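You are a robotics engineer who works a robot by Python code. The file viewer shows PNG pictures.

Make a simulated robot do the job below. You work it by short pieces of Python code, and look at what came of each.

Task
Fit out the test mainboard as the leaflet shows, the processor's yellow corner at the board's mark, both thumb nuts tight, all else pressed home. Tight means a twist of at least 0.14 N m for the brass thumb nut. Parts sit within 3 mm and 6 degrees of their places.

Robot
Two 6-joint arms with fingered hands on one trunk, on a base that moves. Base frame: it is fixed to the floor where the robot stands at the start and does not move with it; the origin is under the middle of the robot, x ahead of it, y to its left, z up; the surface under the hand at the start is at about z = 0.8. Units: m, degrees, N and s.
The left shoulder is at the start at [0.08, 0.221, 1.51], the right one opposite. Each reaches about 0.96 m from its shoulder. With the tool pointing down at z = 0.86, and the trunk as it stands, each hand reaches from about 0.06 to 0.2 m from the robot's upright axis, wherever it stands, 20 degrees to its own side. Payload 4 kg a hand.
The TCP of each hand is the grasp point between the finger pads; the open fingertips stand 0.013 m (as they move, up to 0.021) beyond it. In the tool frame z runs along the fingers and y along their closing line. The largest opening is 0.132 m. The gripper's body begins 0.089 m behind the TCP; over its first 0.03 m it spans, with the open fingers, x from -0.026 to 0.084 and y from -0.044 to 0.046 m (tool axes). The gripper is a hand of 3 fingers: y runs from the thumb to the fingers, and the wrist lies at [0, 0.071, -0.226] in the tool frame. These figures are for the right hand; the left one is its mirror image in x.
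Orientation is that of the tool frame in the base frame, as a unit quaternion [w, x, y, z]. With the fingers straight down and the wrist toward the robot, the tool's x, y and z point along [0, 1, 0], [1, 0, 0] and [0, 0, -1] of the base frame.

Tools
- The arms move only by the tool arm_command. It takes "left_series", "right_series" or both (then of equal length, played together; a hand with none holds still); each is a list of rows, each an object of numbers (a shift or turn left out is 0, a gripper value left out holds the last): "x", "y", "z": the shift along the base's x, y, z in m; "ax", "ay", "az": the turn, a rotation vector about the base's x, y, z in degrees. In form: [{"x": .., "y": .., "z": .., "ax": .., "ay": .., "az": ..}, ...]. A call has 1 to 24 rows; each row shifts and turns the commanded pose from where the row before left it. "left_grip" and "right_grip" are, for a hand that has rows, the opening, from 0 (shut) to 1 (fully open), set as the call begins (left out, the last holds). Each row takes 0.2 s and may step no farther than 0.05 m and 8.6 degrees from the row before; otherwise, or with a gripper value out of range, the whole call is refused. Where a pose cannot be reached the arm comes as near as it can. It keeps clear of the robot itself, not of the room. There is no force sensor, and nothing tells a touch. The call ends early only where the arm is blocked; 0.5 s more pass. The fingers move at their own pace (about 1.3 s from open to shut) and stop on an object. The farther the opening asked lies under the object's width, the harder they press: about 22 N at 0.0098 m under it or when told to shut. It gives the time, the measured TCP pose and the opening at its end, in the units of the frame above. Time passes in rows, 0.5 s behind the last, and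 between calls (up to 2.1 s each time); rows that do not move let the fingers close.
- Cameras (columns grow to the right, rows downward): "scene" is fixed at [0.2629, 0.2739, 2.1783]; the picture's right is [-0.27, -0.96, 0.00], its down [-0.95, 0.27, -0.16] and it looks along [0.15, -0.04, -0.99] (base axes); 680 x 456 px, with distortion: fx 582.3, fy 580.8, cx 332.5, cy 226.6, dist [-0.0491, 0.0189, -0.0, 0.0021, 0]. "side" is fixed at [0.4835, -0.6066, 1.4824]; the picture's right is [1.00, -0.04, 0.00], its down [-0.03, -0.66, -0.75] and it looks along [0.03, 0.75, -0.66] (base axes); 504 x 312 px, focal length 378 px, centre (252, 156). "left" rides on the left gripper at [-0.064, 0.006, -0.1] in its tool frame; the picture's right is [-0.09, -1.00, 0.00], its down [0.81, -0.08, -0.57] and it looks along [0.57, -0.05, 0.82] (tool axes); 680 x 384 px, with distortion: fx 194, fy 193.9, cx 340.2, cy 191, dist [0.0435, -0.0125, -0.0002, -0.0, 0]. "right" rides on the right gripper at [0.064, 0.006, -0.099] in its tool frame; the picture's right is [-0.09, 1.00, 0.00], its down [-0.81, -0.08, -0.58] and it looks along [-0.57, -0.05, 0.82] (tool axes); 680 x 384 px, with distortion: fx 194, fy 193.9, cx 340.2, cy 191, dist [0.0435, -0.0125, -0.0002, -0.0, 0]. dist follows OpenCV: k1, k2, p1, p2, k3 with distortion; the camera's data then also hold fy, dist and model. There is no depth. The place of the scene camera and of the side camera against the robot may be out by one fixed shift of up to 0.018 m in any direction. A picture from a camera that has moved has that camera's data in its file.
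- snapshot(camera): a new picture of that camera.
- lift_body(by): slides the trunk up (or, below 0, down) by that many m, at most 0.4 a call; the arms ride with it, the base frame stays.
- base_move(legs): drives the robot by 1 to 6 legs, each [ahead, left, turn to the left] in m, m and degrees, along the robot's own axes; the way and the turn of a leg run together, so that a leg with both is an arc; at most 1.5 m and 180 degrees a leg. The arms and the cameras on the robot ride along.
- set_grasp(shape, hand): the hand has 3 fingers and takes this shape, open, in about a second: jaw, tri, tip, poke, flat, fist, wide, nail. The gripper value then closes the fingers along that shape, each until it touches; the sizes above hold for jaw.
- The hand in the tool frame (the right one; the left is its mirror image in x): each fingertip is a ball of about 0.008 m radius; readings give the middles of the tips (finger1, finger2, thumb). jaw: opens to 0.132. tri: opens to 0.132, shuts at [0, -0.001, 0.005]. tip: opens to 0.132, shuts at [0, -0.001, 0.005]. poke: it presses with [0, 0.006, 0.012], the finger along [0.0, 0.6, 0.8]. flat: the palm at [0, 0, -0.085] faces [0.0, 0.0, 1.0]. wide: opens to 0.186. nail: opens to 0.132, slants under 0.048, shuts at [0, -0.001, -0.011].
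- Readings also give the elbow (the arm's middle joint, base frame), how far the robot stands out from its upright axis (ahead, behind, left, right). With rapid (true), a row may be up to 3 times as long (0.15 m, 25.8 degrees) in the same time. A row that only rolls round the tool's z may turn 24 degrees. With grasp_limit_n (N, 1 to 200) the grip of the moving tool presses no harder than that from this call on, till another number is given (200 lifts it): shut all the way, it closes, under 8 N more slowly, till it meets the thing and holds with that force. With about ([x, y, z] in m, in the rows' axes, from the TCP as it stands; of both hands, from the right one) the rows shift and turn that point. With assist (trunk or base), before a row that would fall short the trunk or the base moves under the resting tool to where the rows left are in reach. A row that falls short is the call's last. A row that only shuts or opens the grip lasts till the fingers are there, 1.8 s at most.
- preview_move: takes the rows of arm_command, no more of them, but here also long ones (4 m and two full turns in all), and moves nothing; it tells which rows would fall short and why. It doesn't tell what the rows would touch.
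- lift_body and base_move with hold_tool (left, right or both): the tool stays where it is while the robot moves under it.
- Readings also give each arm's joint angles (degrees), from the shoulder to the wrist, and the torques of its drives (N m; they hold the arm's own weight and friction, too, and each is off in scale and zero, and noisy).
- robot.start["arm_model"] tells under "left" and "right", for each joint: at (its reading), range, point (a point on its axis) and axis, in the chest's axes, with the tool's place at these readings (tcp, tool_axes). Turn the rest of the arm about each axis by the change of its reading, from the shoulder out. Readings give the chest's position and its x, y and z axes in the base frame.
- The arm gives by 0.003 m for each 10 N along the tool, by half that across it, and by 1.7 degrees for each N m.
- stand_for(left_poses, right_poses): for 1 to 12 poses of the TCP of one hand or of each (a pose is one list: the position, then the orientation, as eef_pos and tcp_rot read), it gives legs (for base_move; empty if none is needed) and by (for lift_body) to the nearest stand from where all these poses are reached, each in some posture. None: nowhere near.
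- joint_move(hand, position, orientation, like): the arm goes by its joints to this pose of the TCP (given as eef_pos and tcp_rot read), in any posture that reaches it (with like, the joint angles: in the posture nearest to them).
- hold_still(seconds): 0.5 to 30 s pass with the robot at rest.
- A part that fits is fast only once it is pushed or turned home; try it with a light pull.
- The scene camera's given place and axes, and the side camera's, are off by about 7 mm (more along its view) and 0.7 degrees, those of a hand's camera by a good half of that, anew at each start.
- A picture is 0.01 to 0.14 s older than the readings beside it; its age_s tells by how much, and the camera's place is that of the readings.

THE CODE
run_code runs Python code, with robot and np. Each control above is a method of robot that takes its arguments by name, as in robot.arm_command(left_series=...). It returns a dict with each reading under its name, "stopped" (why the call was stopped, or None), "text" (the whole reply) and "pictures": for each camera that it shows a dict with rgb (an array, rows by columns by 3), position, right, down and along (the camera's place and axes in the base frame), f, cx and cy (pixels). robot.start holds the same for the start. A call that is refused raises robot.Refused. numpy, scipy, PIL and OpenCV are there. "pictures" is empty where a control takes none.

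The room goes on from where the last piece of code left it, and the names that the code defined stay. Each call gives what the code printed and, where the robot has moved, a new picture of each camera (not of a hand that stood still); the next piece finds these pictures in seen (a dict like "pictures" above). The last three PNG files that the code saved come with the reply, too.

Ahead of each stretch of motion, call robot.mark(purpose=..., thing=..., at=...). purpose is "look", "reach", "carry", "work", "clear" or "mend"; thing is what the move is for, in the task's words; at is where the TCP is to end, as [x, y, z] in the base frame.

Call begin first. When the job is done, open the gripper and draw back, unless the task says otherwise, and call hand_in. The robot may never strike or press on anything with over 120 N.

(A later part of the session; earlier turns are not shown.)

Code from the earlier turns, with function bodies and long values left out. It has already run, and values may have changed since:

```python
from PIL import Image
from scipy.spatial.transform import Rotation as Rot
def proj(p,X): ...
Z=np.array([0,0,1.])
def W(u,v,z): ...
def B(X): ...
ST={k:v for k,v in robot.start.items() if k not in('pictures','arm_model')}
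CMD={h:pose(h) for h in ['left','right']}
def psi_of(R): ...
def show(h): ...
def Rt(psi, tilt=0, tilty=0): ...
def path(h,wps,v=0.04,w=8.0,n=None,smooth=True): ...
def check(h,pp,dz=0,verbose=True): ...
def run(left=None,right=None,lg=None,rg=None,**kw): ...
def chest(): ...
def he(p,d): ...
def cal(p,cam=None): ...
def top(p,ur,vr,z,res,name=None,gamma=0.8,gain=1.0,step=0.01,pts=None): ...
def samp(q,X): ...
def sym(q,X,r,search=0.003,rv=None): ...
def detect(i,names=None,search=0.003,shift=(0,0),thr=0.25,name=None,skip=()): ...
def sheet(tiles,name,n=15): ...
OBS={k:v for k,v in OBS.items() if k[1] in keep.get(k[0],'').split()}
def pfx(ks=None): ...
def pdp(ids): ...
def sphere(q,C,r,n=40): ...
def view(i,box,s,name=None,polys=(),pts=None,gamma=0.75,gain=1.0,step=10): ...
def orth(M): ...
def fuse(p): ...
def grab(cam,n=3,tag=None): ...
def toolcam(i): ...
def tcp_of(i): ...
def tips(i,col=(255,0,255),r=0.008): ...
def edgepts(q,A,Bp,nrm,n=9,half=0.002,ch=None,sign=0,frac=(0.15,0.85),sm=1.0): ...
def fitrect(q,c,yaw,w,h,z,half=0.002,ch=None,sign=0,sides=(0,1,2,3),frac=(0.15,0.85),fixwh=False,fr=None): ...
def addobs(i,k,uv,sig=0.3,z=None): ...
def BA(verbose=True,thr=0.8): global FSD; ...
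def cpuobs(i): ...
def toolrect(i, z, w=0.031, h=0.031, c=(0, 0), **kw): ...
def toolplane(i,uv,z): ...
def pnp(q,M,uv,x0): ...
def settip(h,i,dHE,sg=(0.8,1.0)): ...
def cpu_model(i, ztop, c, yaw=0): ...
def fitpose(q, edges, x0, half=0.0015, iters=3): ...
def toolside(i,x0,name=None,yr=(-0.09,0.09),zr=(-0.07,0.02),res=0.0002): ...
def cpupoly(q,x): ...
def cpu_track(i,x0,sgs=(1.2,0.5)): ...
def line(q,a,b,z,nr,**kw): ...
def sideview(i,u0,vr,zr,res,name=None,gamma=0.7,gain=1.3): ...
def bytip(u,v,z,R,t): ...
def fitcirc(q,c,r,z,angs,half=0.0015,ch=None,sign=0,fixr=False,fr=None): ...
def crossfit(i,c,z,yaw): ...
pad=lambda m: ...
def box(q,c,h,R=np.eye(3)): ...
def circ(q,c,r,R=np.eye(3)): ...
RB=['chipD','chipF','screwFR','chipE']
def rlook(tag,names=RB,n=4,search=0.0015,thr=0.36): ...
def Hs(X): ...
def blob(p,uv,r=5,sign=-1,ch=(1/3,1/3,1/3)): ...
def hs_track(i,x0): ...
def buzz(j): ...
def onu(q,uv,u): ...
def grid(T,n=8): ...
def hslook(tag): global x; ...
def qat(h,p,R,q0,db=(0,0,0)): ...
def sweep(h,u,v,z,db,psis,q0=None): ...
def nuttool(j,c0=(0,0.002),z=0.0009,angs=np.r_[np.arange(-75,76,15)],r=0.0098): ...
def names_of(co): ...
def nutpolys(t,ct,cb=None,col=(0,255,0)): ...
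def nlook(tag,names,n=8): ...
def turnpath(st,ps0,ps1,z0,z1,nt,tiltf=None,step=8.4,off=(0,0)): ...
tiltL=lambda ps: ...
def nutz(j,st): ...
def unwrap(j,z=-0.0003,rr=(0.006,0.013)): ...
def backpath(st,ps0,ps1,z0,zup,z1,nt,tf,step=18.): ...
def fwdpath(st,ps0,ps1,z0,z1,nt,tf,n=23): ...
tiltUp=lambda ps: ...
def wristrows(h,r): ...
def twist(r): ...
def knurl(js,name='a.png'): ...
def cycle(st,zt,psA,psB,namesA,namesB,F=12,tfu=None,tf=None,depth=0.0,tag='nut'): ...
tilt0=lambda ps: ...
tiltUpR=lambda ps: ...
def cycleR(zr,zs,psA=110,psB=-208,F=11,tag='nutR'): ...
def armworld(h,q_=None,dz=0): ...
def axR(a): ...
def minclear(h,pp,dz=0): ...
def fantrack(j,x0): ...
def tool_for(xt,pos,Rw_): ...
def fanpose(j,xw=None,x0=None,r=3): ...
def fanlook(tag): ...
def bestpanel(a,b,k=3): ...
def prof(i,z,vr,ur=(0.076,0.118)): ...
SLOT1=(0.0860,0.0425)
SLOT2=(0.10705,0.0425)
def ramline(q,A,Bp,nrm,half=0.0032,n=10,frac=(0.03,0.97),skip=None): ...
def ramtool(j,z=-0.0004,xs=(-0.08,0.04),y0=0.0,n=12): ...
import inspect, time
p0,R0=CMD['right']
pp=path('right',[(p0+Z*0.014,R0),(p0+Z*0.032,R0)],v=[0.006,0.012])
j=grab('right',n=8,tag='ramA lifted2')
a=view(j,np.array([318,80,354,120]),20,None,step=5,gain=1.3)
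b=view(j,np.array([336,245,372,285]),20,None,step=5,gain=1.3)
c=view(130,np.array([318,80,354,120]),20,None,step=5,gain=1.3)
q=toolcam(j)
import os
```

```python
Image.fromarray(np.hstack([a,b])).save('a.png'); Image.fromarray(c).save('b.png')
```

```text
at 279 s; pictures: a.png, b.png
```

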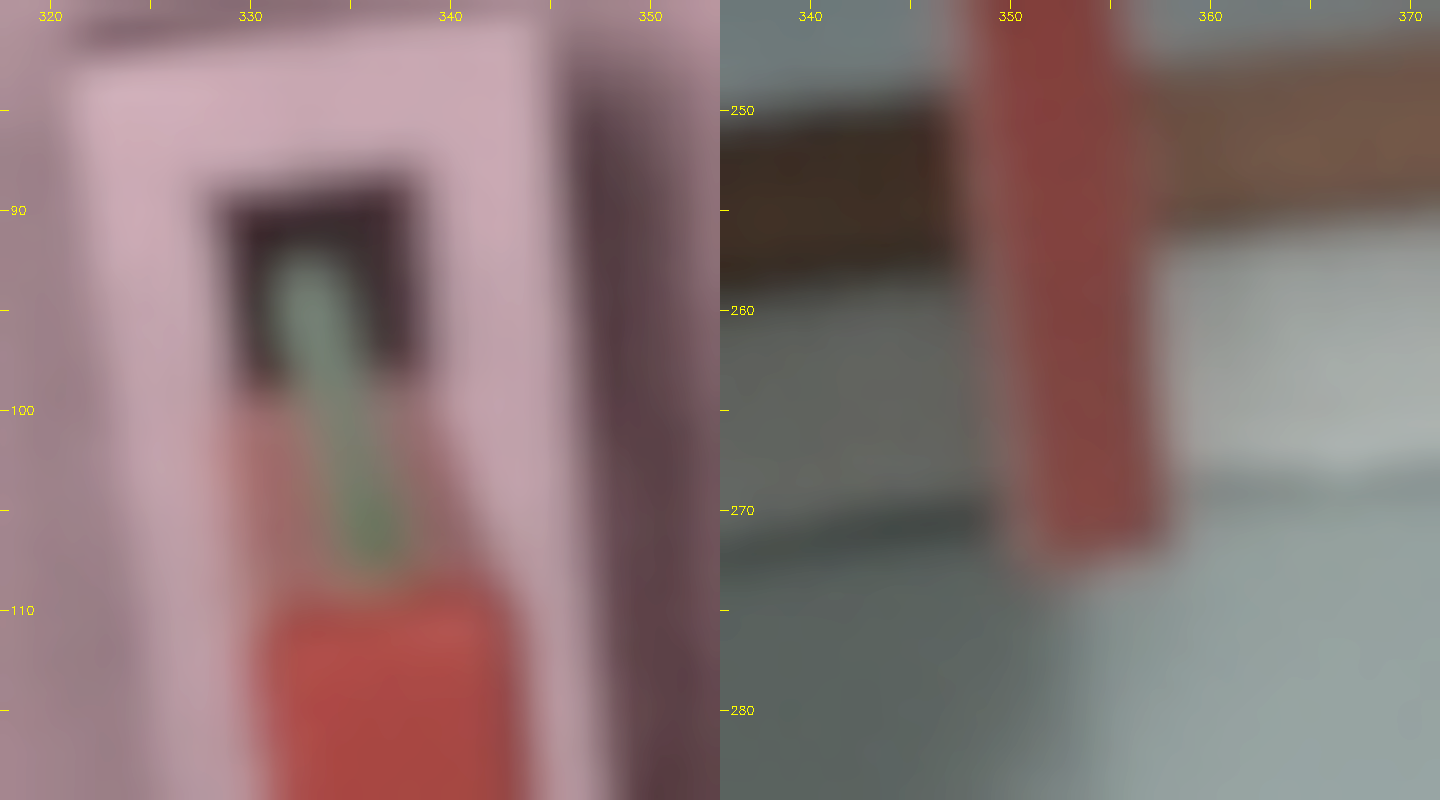

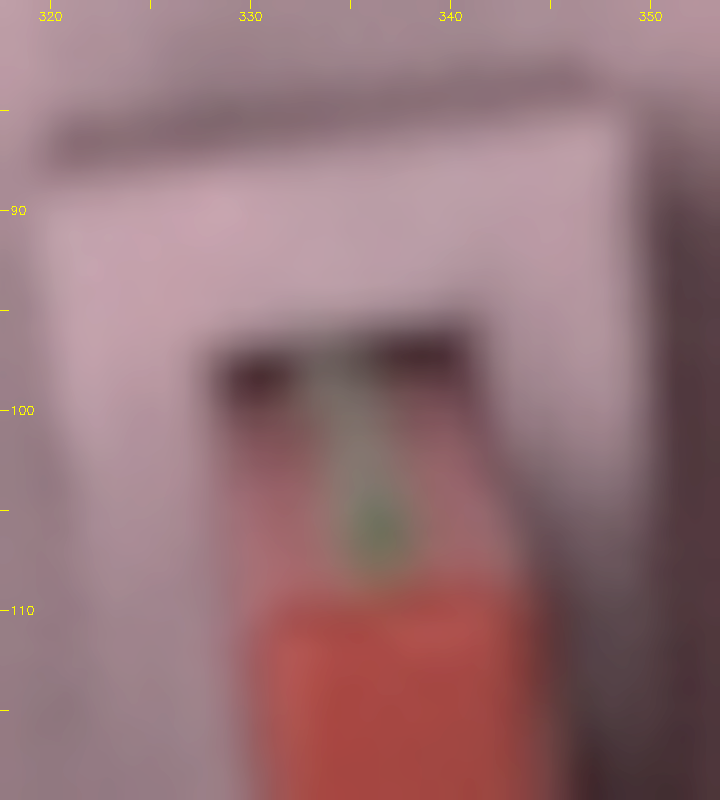

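```python
from scipy.optimize import least_squares
def ramfit(j,near,far,bot,H=0.033,prior=None,sz=0.0007):
    q=toolcam(j)
    M=np.array([[0.066,0,0],[-0.066,0,0],[0.066675,0,H]]); uv=np.array([near,far,bot],float)
    def f(x):
        P=M@Rot.from_rotvec(x[3:]).as_matrix().T+x[:3]
        e=(proj(q,P)-uv)/np.array([[0.25,0.4],[0.25,0.4],[0.25,0.7]])
        return np.r_[e.ravel(),(x[2]-prior[2])/sz,(x[4]-prior[4])/np.radians(0.5)]
    s=least_squares(f,prior); print('ram in tool mm',np.round(s.x[:3]*1e3,2),'deg',np.round(np.degrees(s.x[3:]),2),'res',np.round(s.fun,1)); return s.x
pr=np.r_[-0.022,0,-0.0004,np.radians(4),0,0]
XA=ramfit(132,(336.7,109.3),(353.7,272.4),(332.8,91.7),prior=pr)
print(Rot.from_matrix(Rt(3.07,4).T@Rt(3.07,0)).as_rotvec()*180/np.pi)
def rampolys(q,x,H=0.033,R=None,p=None):
    Rm=Rot.from_rotvec(x[3:]).as_matrix(); c=x[:3]
    if R is not None: Rm=R@Rm; c=p+R@c
    return [(box(q,c+Rm@np.array([0,0,0.0115]),[0.066,0.0031,0.0115],Rm),(255,255,0)),(box(q,c+Rm@np.array([0,0,(H+0.0015)/2]),[0.066675,0.00065,(H-0.0015)/2],Rm),(0,255,255))]
P=rampolys(toolcam(132),XA)
a=view(132,np.array([318,80,354,120]),20,None,step=5,gain=1.3,polys=P)
b=view(132,np.array([336,245,372,285]),20,None,step=5,gain=1.3,polys=P)
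Image.fromarray(np.hstack([a,b])).save('a.png')
```

```text
ram in tool mm [-22.11  -0.18  -1.16] deg [4.46 1.01 0.01] res [-0.1 -1.3 -0.  -0.4  0.1  3.1 -1.1  2. ]
[4. 0. 0.]
at 279 s; pictures: a.png
```

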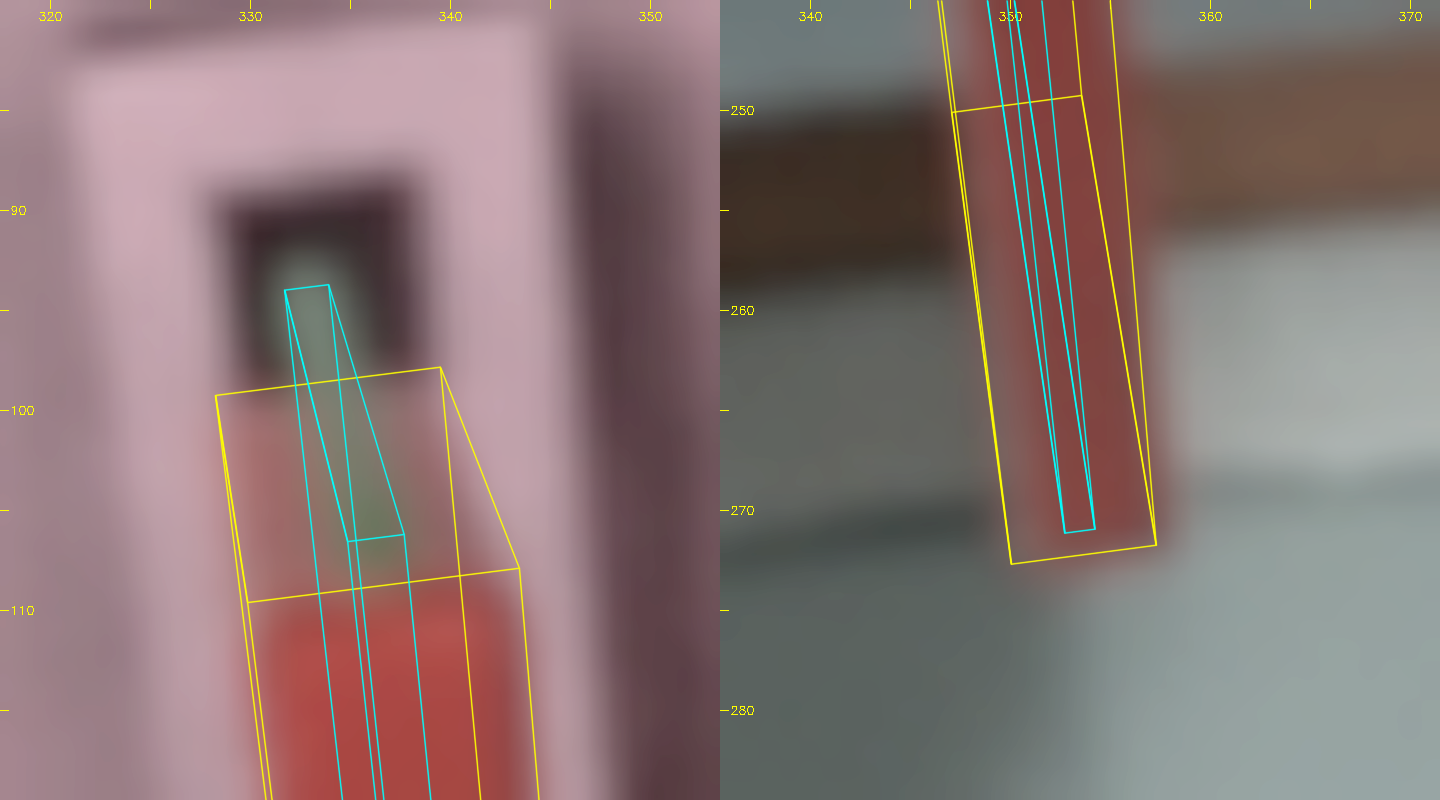

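```python
print(SLOT1,SLOT2)
XA[4]=np.radians(0.3); XA[2]=-0.0007
RS=Rt(90-0.19,0)
pf,Rf=tool_for(XA,W(SLOT2[0],SLOT2[1],0.874),RS)
print(B(pf),psi_of(Rf))
p0,R0=CMD['right']
wps=[(W(0.280,0.0185,0.880),Rt(10,6)),(W(0.235,0.019,0.889),Rt(35,6)),(W(0.150,0.020,0.889),Rt(75,4.5)),(W(0.118,0.0203,0.882),Rt(86,4.5)),(pf,Rf)]
pp=path('right',wps,v=[0.015,0.03,0.03,0.02,0.008],w=8.0)
check('right',pp)
```

```text
(0.086, 0.0425) (0.10705, 0.0425)
[0.1067 0.0204 0.8732] 89.83650839589194
right n 14 ok min [ -31.   -6.   82.  -30. -114.  -59.] max [  8.  -2.  89.  -9. -99. -16.] end [-31.  -3.  83. -30. -99. -59.] e 0.0000
at 279 s; pictures: none, as the robot has not moved
```

```python
r=run(right=pp)
show('right')
print(RB)
j=grab('right',n=6,tag='ramA hover'); T=detect(j,RB,search=0.002,thr=0.36); sheet(T,'c.png')
view(j,np.array([0,0,680,384]),2,'a.png',step=50)
jl=grab('left',n=6,tag='ramA hover'); view(jl,np.array([0,0,680,384]),2,'b.png',step=50)
print(j,jl)
```

```text
right t 282.7 uvz [0.1055 0.0199 0.8731] psi 90.2 zax [-0.0758  0.0068] w 0.0026 
   meas-cmd mm [-1.2 -0.5 -0.1] rot [-0.07 -0.14  0.37] q [-31.2, -3.4, 0.0, 83.1, -30.5, -98.3, -58.3] tq [1.21, 10.6, 2.19, 6.85, -0.65, -0.37, -0.19] 
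   tips [[0.0125, 0.0083, 0.0049], [-0.0115, 0.0093, 0.0056], [-0.0007, -0.0098, 0.0027]] chest [0.2063, -0.0073, 1.5775]
['chipD', 'chipF', 'screwFR', 'chipE']
133 right chipD(-0.0,0.1|0.23) chipF(0.1,-0.0|0.27) screwFR(0.1,-0.0|0.00) chipE(0.0,-0.2|0.13)
133 134
at 283 s; pictures: scene, right, side, c.png, a.png, b.png
```

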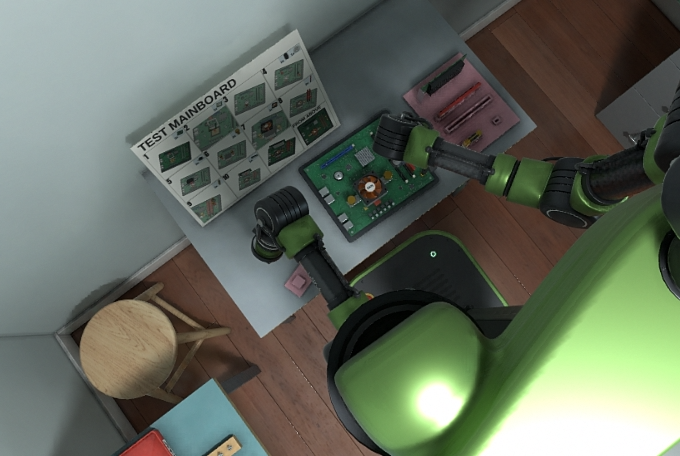

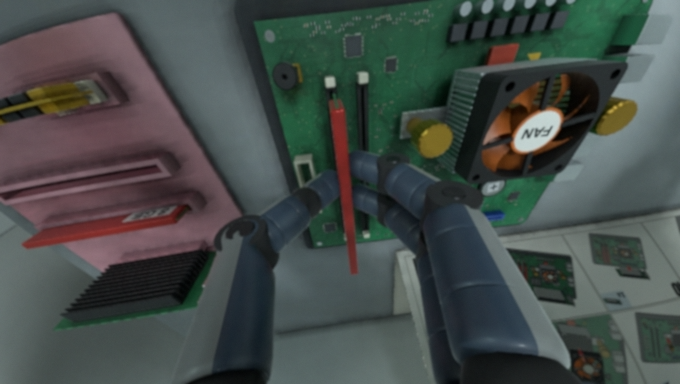

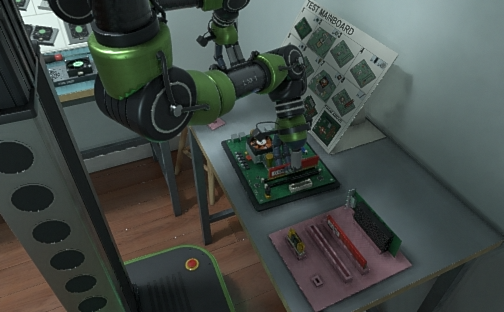

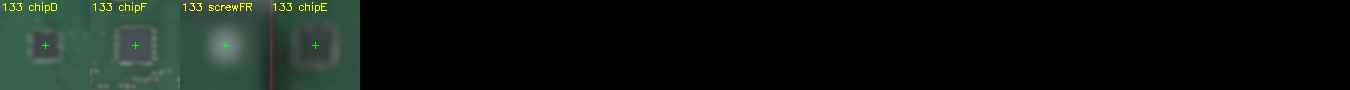

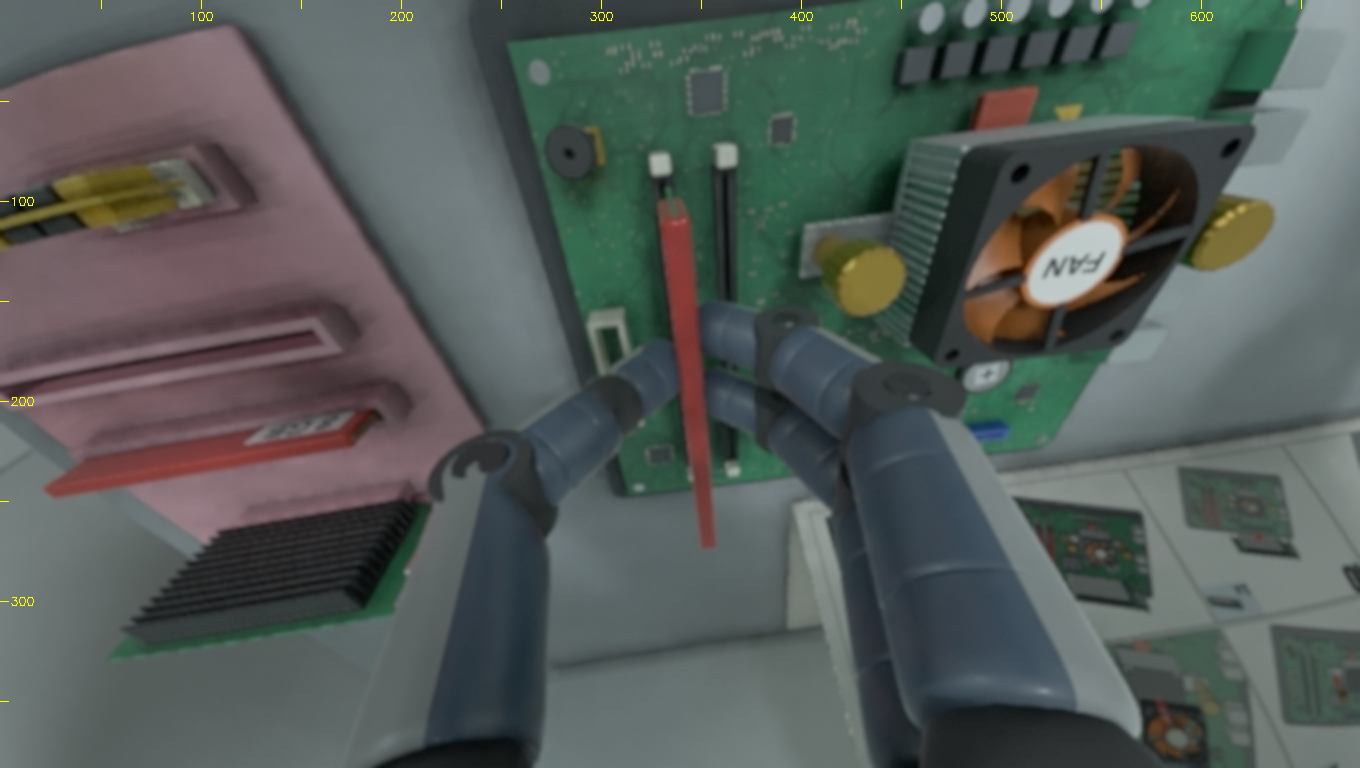

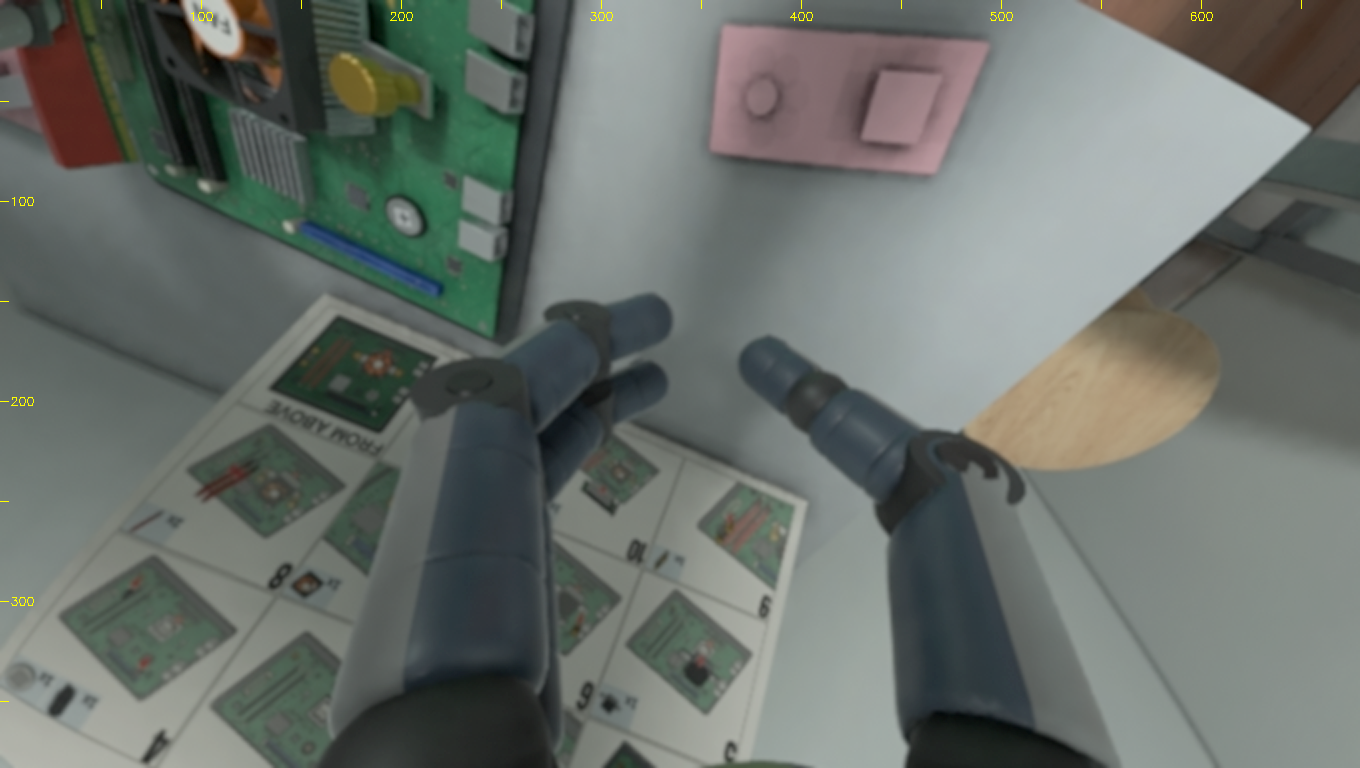

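```python
T=detect(133,['cap0','cap1','cap2','cap3','screwNR','screwFL','chipA'],search=0.002,thr=0.36); 
T+=detect(134,['chipA','chipB','chipC','screwFL','screwNL'],search=0.003,thr=0.36); sheet(T,'c.png')
sideview(134,0.107,(-0.0,0.125),(0.81,0.885),0.0001,'a.png',gain=1.6)
js=grab('side',n=10,tag='ramA hover'); sideview(js,0.107,(-0.04,0.125),(0.81,0.885),0.00012,'b.png',gain=1.6)
```

```text
133 right screwNR(-0.0,0.2|0.01) screwFL(-0.2,-0.6|0.12) chipA(0.6,-0.6|0.10)
134 left chipA(1.1,0.3|0.05) chipB(1.4,0.4|0.09) chipC(1.6,-2.6|0.21) screwFL(1.3,0.2|0.04)
at 283 s; pictures: c.png, a.png, b.png
```

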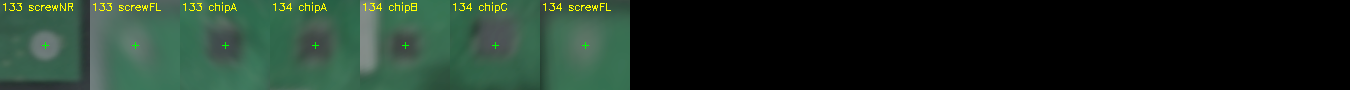

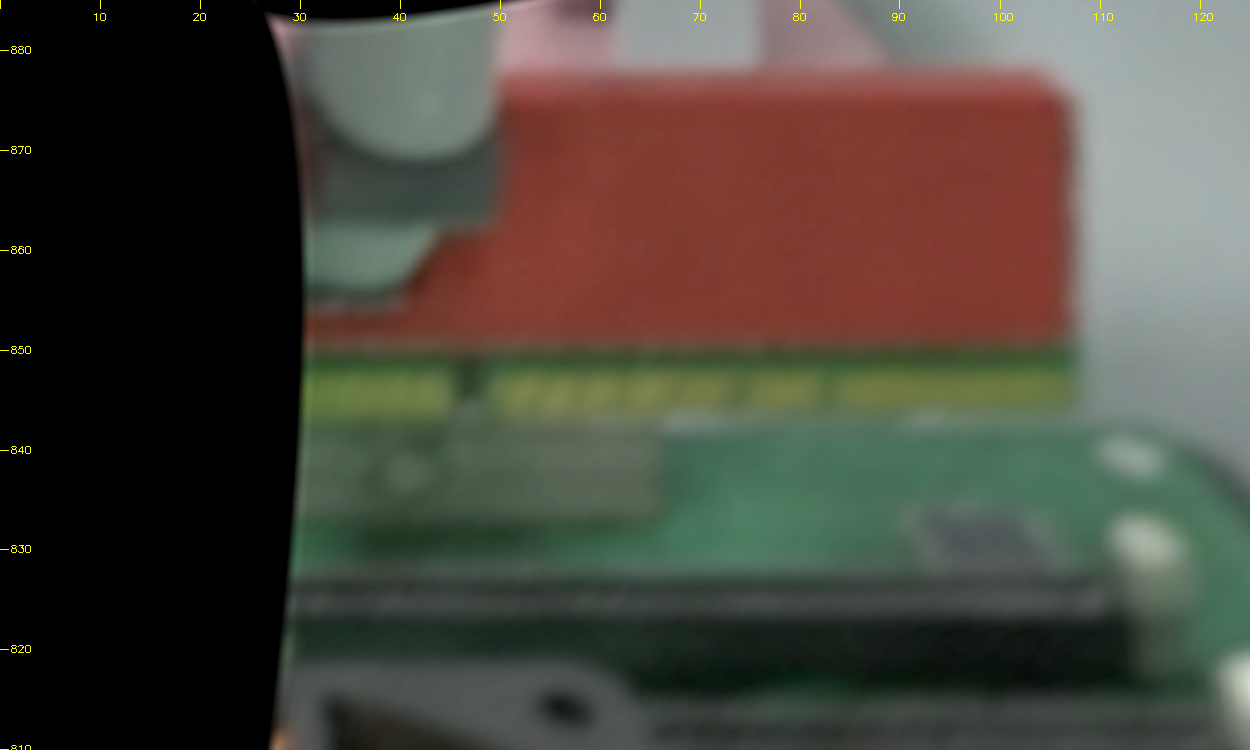

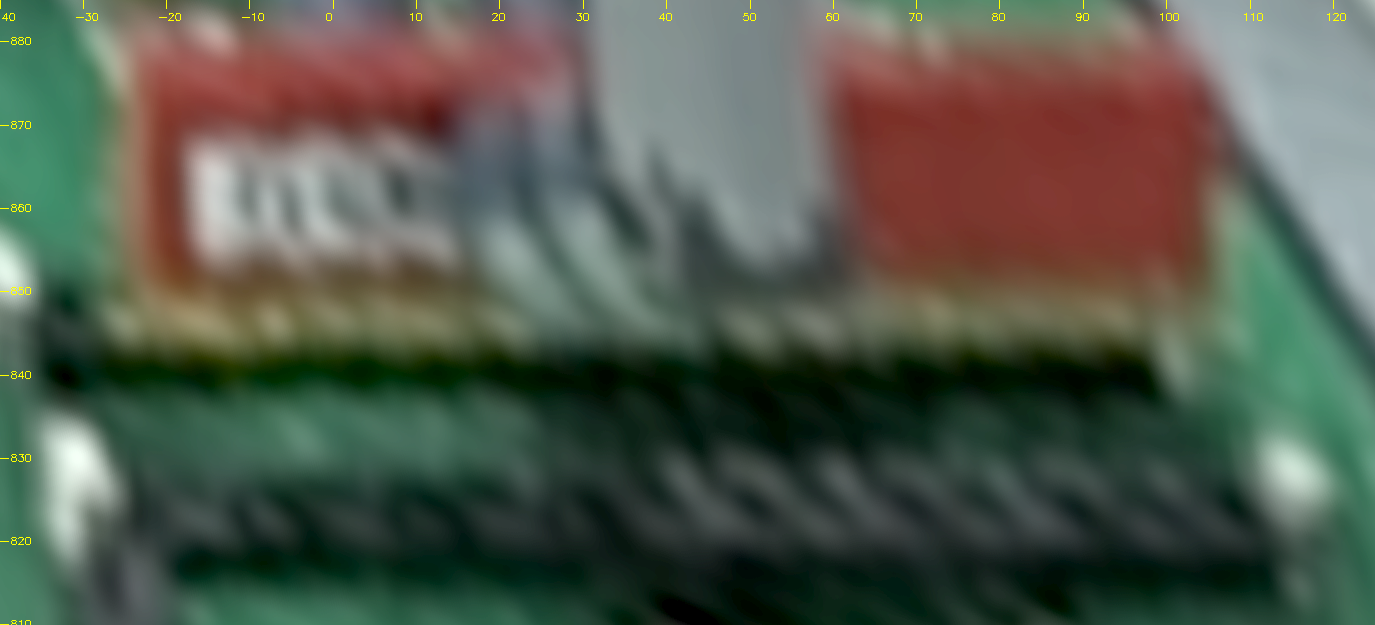

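```python
for k in [(134,'chipC'),(133,'screwFL')]: OBS.pop(k,None)
BA(False)
pt,Rt_=tcp_of(133); print('tcp',B(pt)*1e3,psi_of(Rt_),'cmd',B(CMD['right'][0])*1e3)
def ramworld(x,p,R,H=0.0335):
    Rm=R@Rot.from_rotvec(x[3:]).as_matrix(); c=p+R@x[:3]
    for n,m in [('near top',[0.066,0,0]),('far top',[-0.066,0,0]),('near bot',[0.066675,0,H]),('far bot',[-0.066675,0,H])]:
        print(n,np.round(B(c+Rm@np.array(m))*1e3,2))
ramworld(XA,pt,Rt_)
q=cal(133)
def slotpolys(q,S):
    c=W(S[0],S[1],0.8242)
    return [(box(q,c,[0.0678,0.0012,0.0],RS),(0,255,0))]
P=rampolys(toolcam(133),XA,H=0.0335)+slotpolys(q,SLOT2)+slotpolys(q,SLOT1)
a=view(133,np.array([316,68,376,128]),14,None,step=5,gain=1.6,polys=P)
b=view(133,np.array([316,68,376,128]),14,None,step=5,gain=1.6)
Image.fromarray(np.hstack([a,b])).save('a.png')
a=view(133,np.array([326,220,386,280]),14,None,step=5,gain=1.6,polys=P)
b=view(133,np.array([326,220,386,280]),14,None,step=5,gain=1.6)
Image.fromarray(np.hstack([a,b])).save('b.png')
sideview(134,0.106,(0.02,0.125),(0.81,0.885),0.0001,'c.png',gain=1.6)
```

```text
tcp [105.4669  19.4495 873.1269] 90.13960219550955 cmd [106.7429  20.3959 873.2003]
near top [105.78 -24.45 873.87]
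far top [105.54 107.55 874.05]
near bot [105.81 -25.07 840.36]
far bot [105.56 108.28 840.55]
at 283 s; pictures: a.png, b.png, c.png
```

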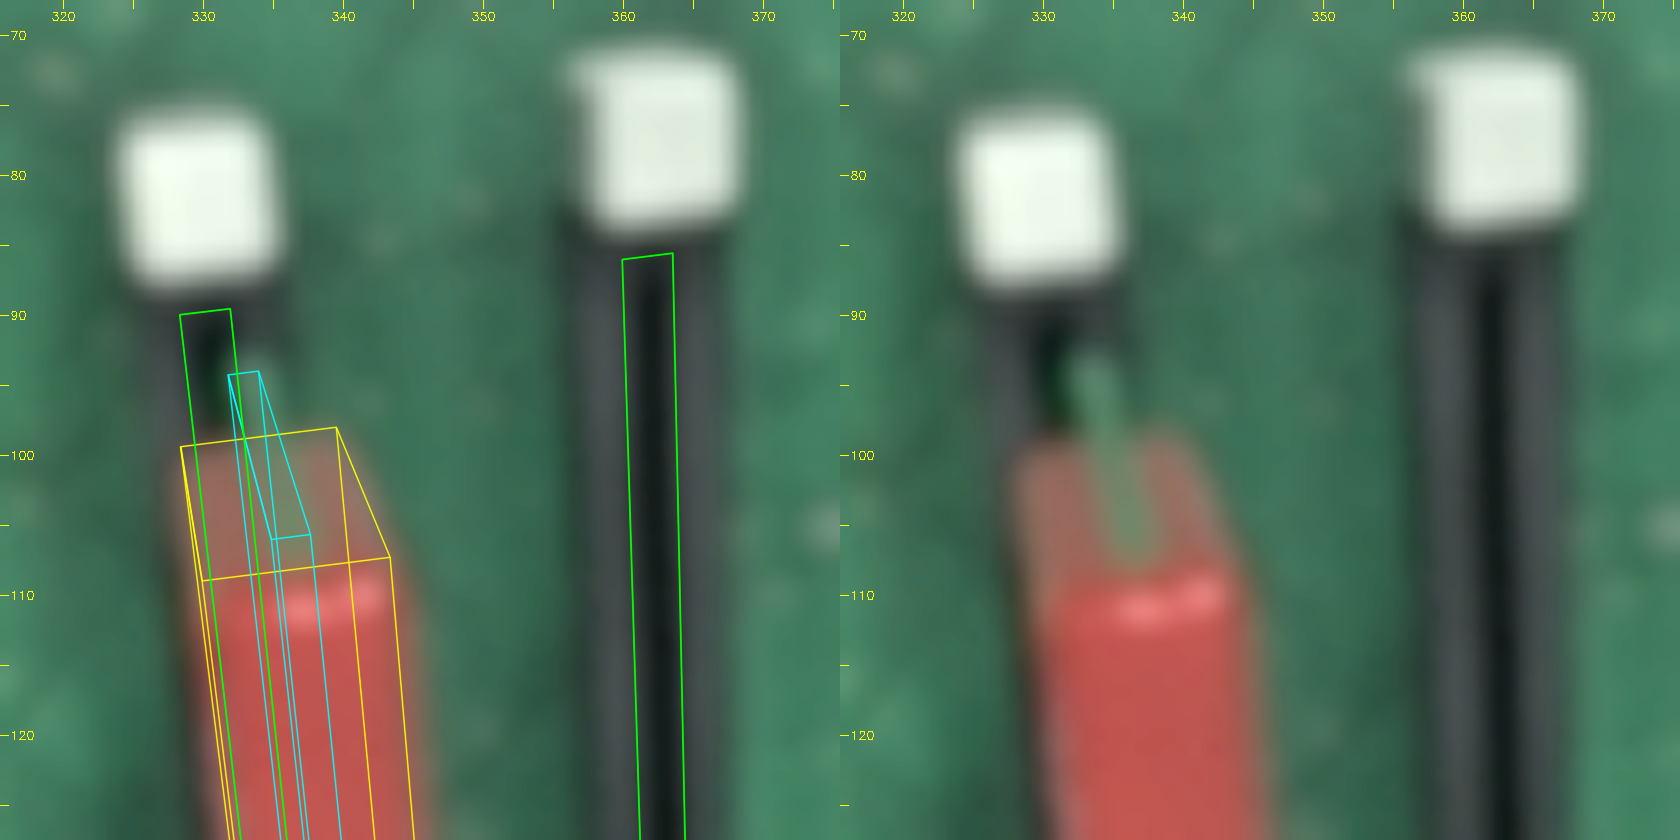

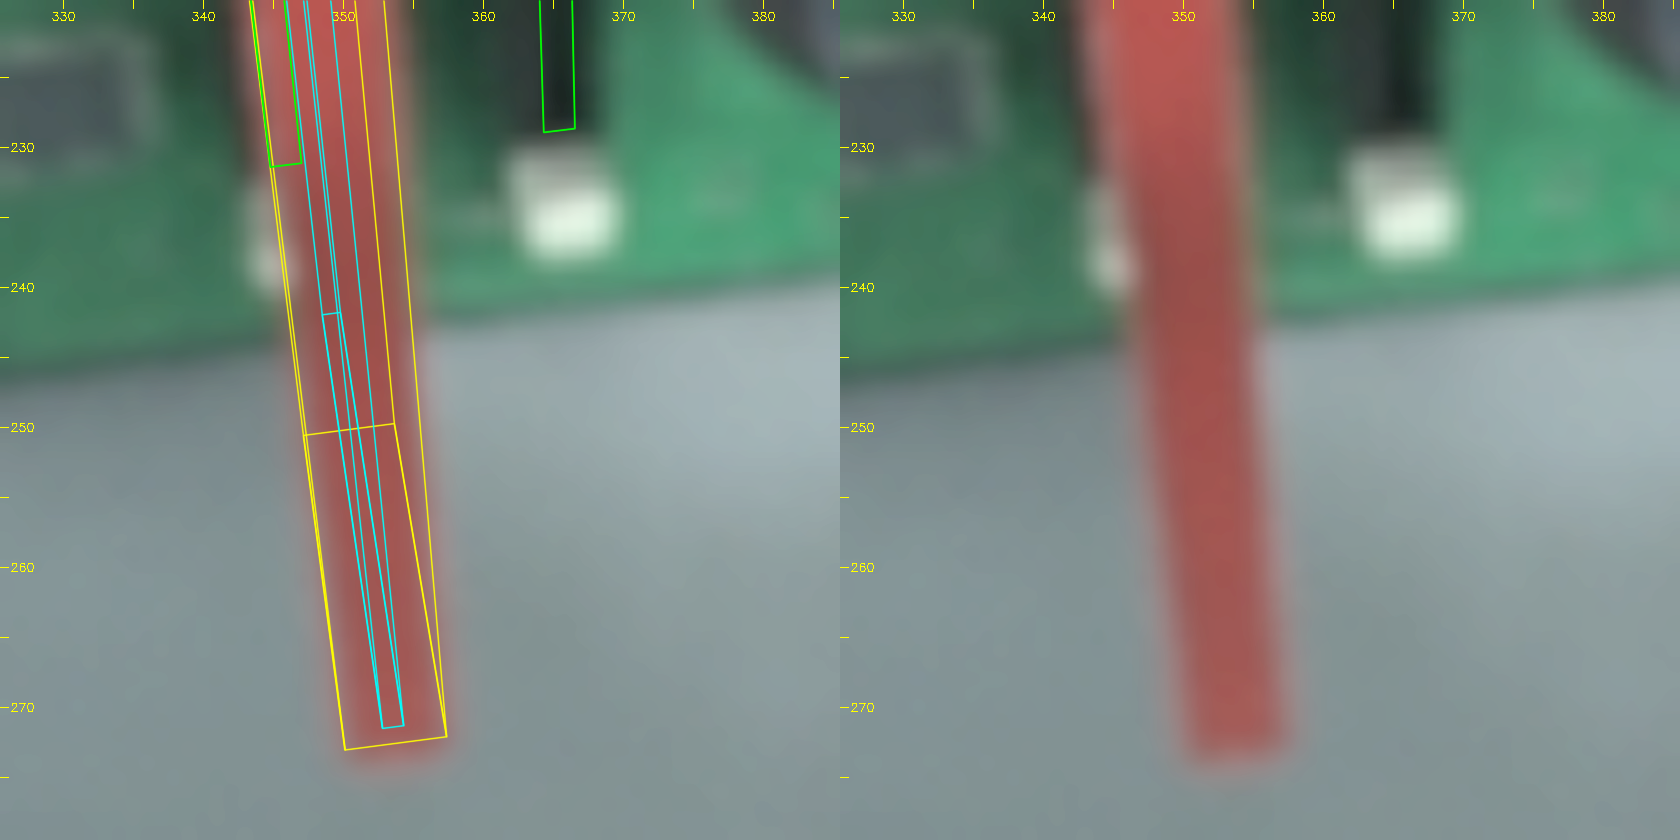

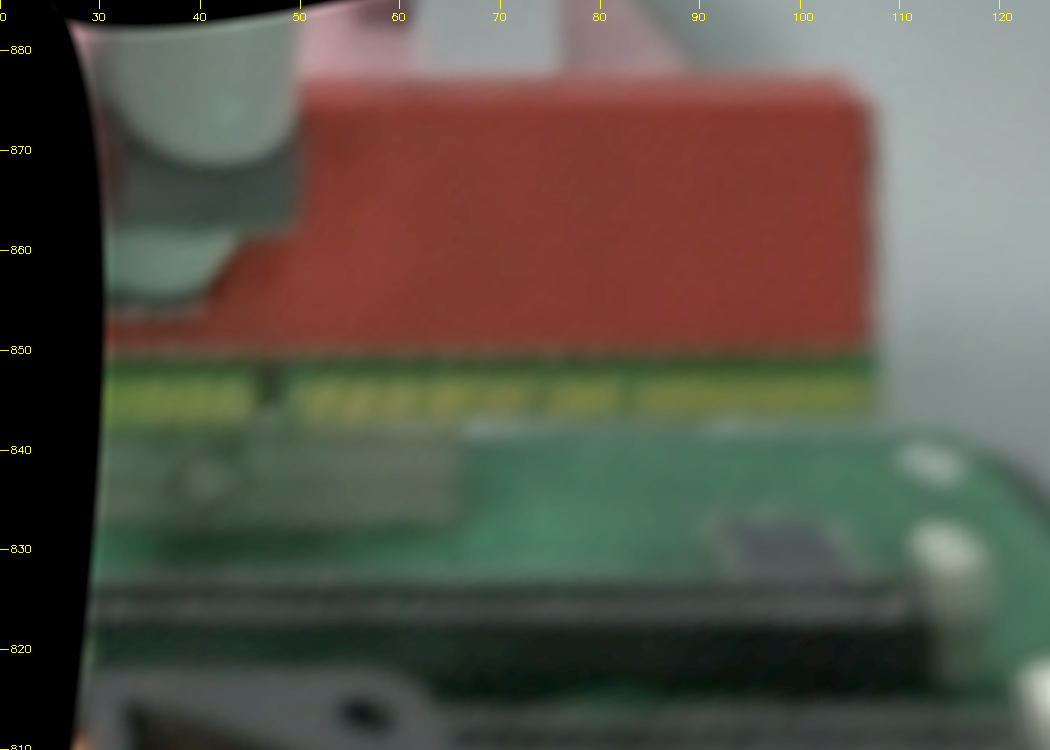

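```python
CMD['right']=(pt,Rt_)
XA[0]+=0.0003; XA[2]=-0.0012; XA[4]=np.radians(0.2)
HR=0.0333
RS=Rt(90-0.23,0)
pf,Rf=tool_for(XA,W(0.10688,0.0426,0.8272+HR),RS)
print(B(pf)*1e3,psi_of(Rf))
pp=path('right',[(pf+Z*0.005,Rf),(pf,Rf)],v=[0.006,0.004]); check('right',pp)
r=run(right=pp); show('right')
j=grab('right',n=6,tag='ramA low'); T=detect(j,['chipD','chipF','screwFR','chipE','screwNR','chipA'],search=0.002,thr=0.36); sheet(T,'c.png')
BA(False); pt,Rt_=tcp_of(j); print(j,'tcp',B(pt)*1e3,psi_of(Rt_)); ramworld(XA,pt,Rt_,HR)
q=cal(j)
P=rampolys(toolcam(j),XA,H=HR)+slotpolys(q,SLOT2)+slotpolys(q,SLOT1)
a=view(j,np.array([316,68,376,128]),14,None,step=5,gain=1.6,polys=P)
b=view(j,np.array([316,68,376,128]),14,None,step=5,gain=1.6)
Image.fromarray(np.hstack([a,b])).save('a.png')
a=view(j,np.array([326,220,386,280]),14,None,step=5,gain=1.6,polys=P)
b=view(j,np.array([326,220,386,280]),14,None,step=5,gain=1.6)
Image.fromarray(np.hstack([a,b])).save('b.png')
```

```text
[106.5213  20.7966 859.2414] 89.79260900352551
right n 4 ok min [-31.  -3.  80. -30. -98. -58.] max [-31.  -2.  82. -30. -96. -57.] end [-31.  -2.  80. -30. -96. -57.] e 0.0000
right t 284.0 uvz [0.1076 0.0211 0.8598] psi 89.7 zax [-0.0808  0.0019] w 0.0026 
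   meas-cmd mm [1.1 0.3 0.6] rot [ 0.13  0.16 -0.03] q [-30.6, -2.4, 0.0, 79.8, -29.9, -96.4, -57.4] tq [1.56, 10.29, 1.93, 6.62, -0.51, -0.47, -0.06] 
   tips [[0.0125, 0.0083, 0.0049], [-0.0115, 0.0093, 0.0056], [-0.0007, -0.0098, 0.0027]] chest [0.2062, -0.0074, 1.5775]
136 right chipD(1.2,0.3|0.14) chipF(1.2,0.3|0.22) screwFR(1.3,0.3|0.01) chipE(1.2,0.4|0.07) screwNR(1.1,0.4|0.01) chipA(1.1,0.0|0.09)
136 tcp [106.4257  20.93   859.7468] 89.58425013227526
near top [106.38 -23.26 861.16]
far top [107.35 108.73 860.7 ]
near bot [106.24 -24.05 827.86]
far bot [107.22 109.3  827.4 ]
at 284 s; pictures: scene, right, side, c.png, a.png, b.png
```

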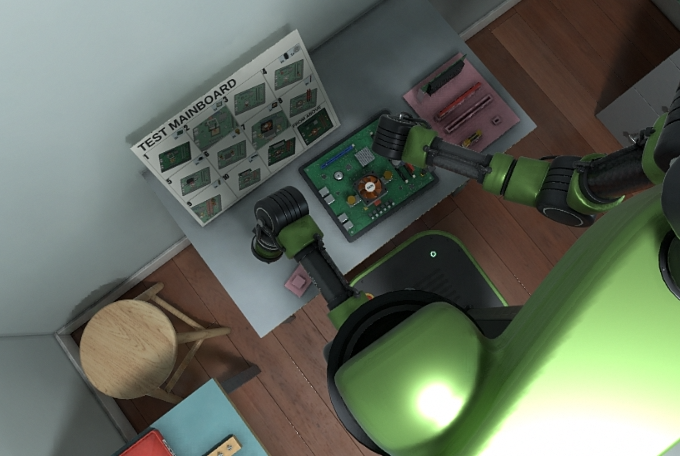

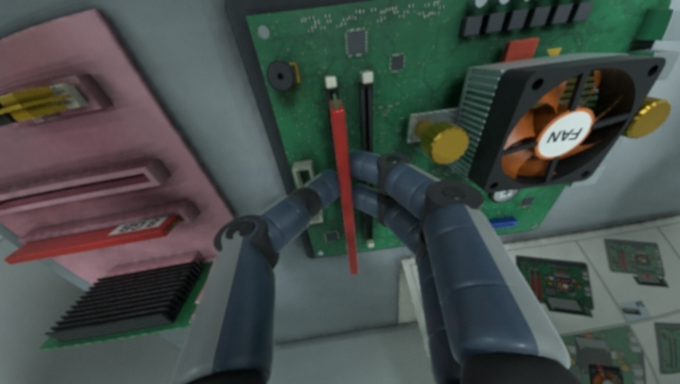

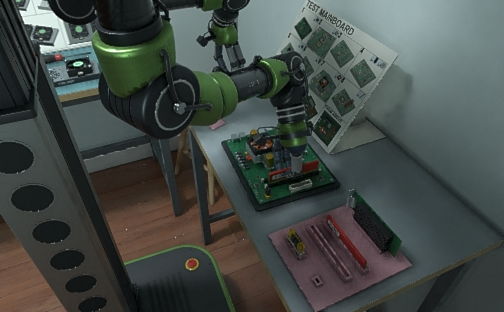

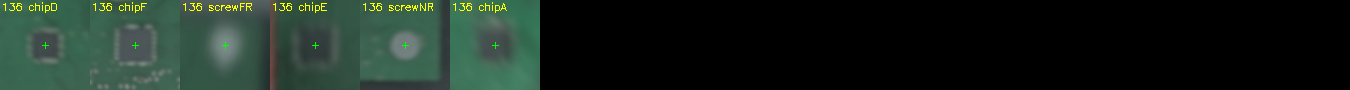

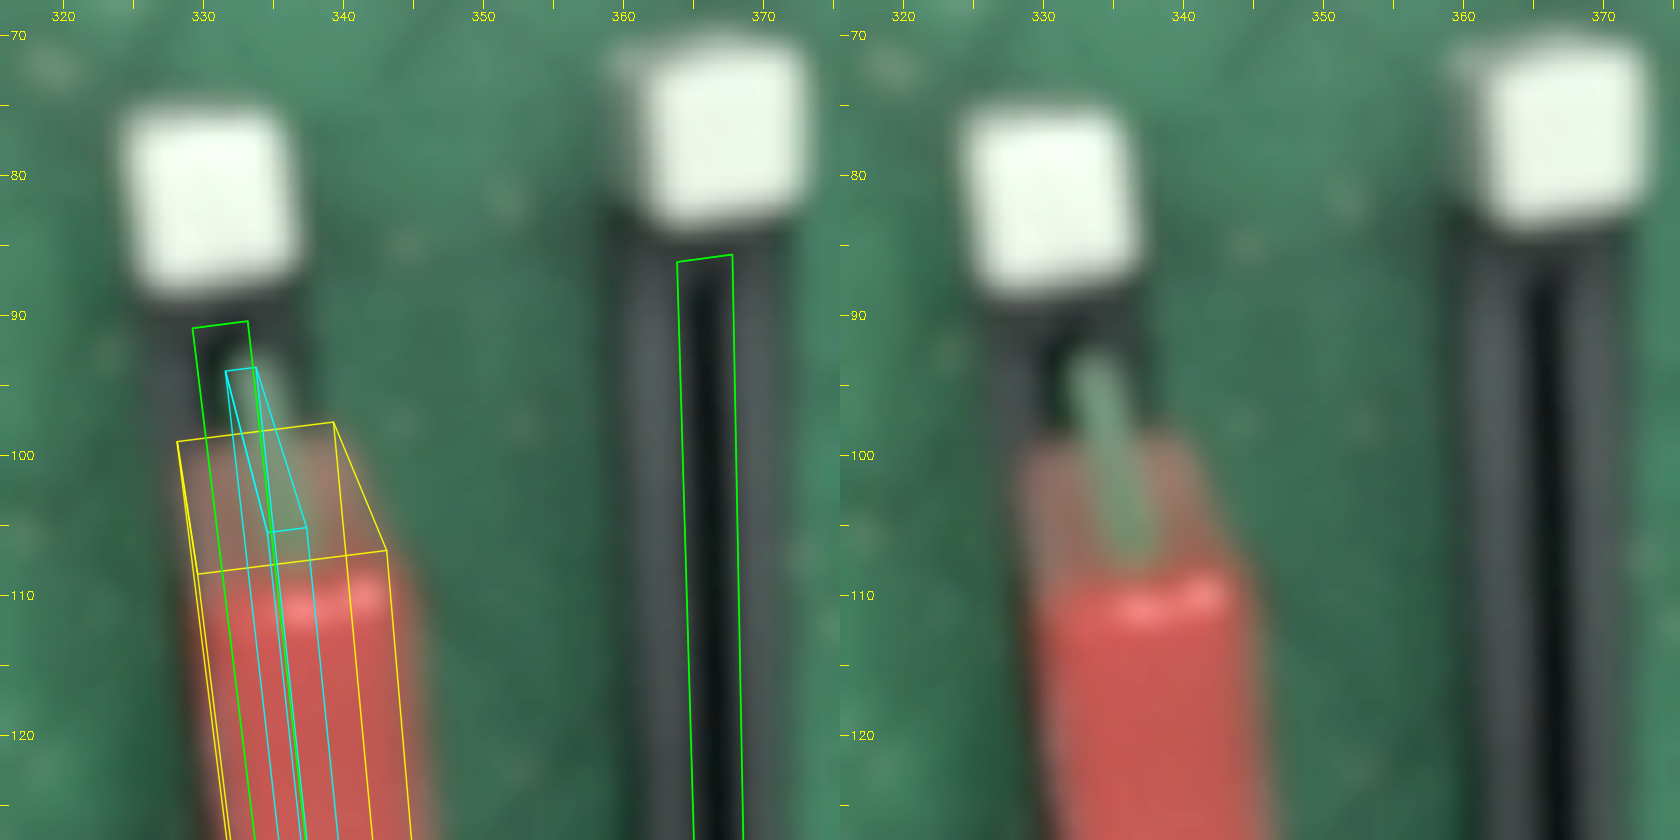

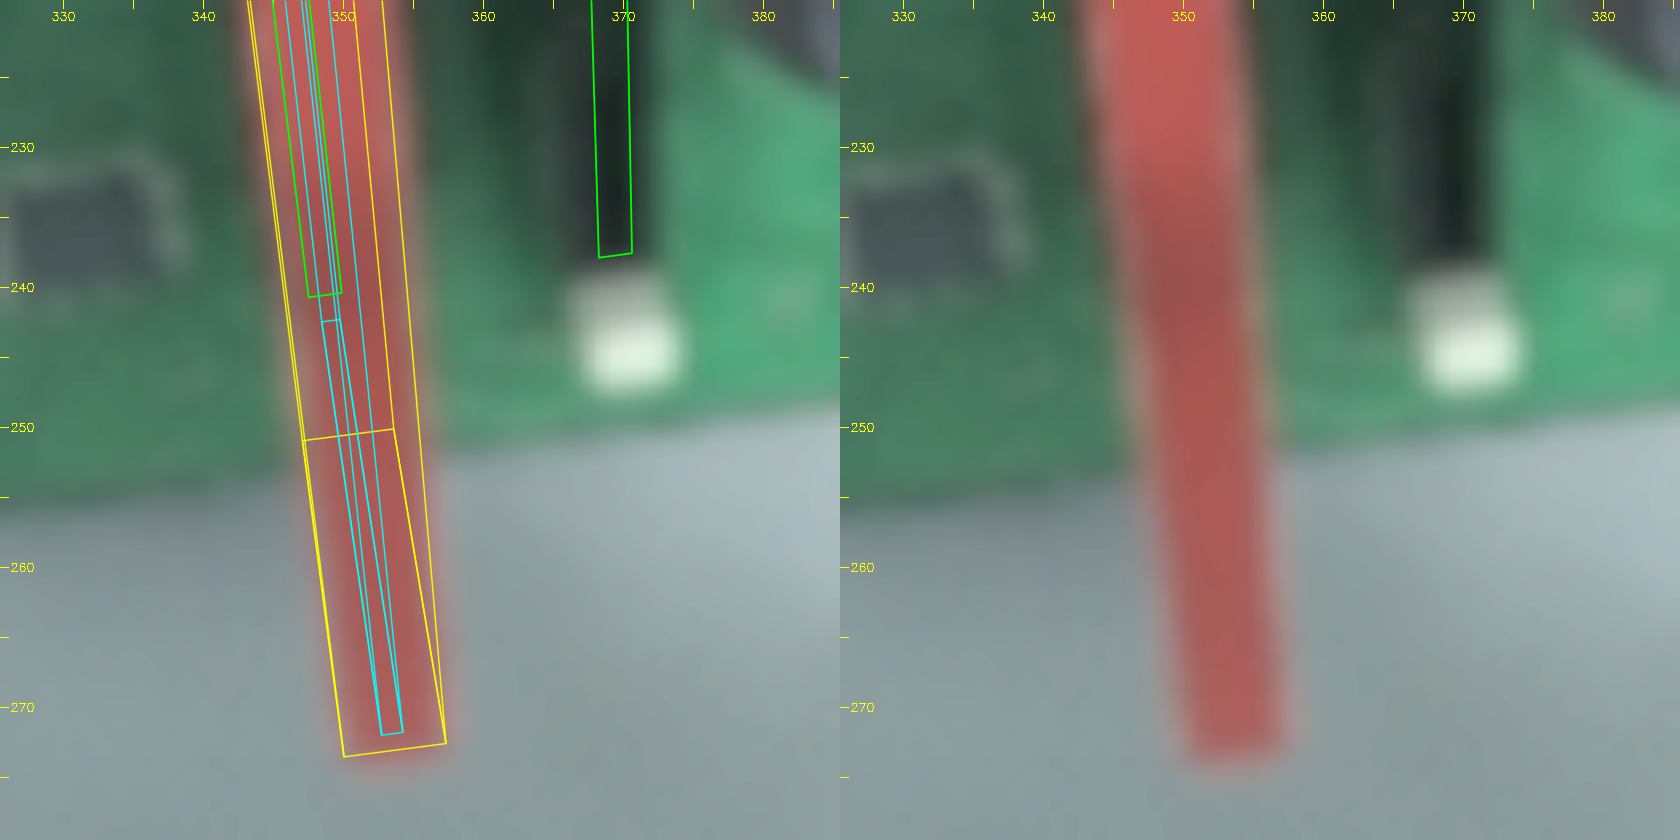

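```python
CMD['right']=(pt,Rt_)
XA[1]+=0.0002
pf,Rf=tool_for(XA,W(0.10692,0.0427,0.8205+HR),RS)
print(B(pf)*1e3,psi_of(Rf))
tq0=np.array(ST['right_joint torques'])
pp=path('right',[(pf+Z*0.0055,Rf),(pf,Rf)],v=[0.002,0.002],smooth=False); check('right',pp)
r=run(right=pp); show('right')
def ramlook(X,tag,names=['chipD','chipF','screwFR','chipE','screwNR','chipA'],b1=[316,68,376,128],b2=[326,220,386,280]):
    j=grab('right',n=6,tag=tag); T=detect(j,names,search=0.002,thr=0.36); sheet(T,'c.png')
    BA(False); pt,Rt_=tcp_of(j); print(j,'tcp',B(pt)*1e3,psi_of(Rt_),'cmd',B(CMD['right'][0])*1e3); ramworld(X,pt,Rt_,HR)
    q=cal(j)
    P=rampolys(toolcam(j),X,H=HR)+slotpolys(q,SLOT2)+slotpolys(q,SLOT1)
    for bx,nm in [(b1,'a.png'),(b2,'b.png')]:
        a=view(j,np.array(bx),14,None,step=5,gain=1.6,polys=P); b=view(j,np.array(bx),14,None,step=5,gain=1.6)
        Image.fromarray(np.hstack([a,b])).save(nm)
    return j,pt,Rt_
j,pt,Rt_=ramlook(XA,'ramA in')
```

```text
[106.7607  20.8959 852.5259] 89.79260900352551
right n 4 ok min [-31.  -2.  78. -30. -96. -57.] max [-31.  -2.  79. -30. -95. -57.] end [-31.  -2.  78. -30. -95. -57.] e 0.0000
right t 285.1 uvz [0.1068 0.0209 0.8528] psi 89.6 zax [-0.0759  0.0072] w 0.0027 
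   meas-cmd mm [ 0.  -0.   0.3] rot [-0.04 -0.21 -0.16] q [-30.7, -2.1, 0.0, 78.3, -30.2, -95.3, -56.5] tq [1.53, 10.06, 2.06, 6.32, -0.67, -0.12, -0.14] 
   tips [[0.0125, 0.0083, 0.0049], [-0.0115, 0.0093, 0.0056], [-0.0007, -0.0098, 0.0027]] chest [0.2059, -0.0074, 1.5794]
137 right chipD(-0.6,-0.2|0.10) chipF(-0.6,-0.2|0.14) screwFR(-0.4,-0.2|0.00) chipE(-0.5,-0.0|0.08) screwNR(-0.8,-0.2|0.01) chipA(0.2,-0.2|0.15)
137 tcp [106.9188  20.9643 853.4772] 89.70700915468734 cmd [106.7607  20.8959 852.5259]
near top [106.73 -23.23 854.62]
far top [107.49 108.76 855.01]
near bot [106.8  -23.81 821.32]
far bot [107.56 109.54 821.71]
at 285 s; pictures: scene, right, side, c.png, a.png, b.png
```

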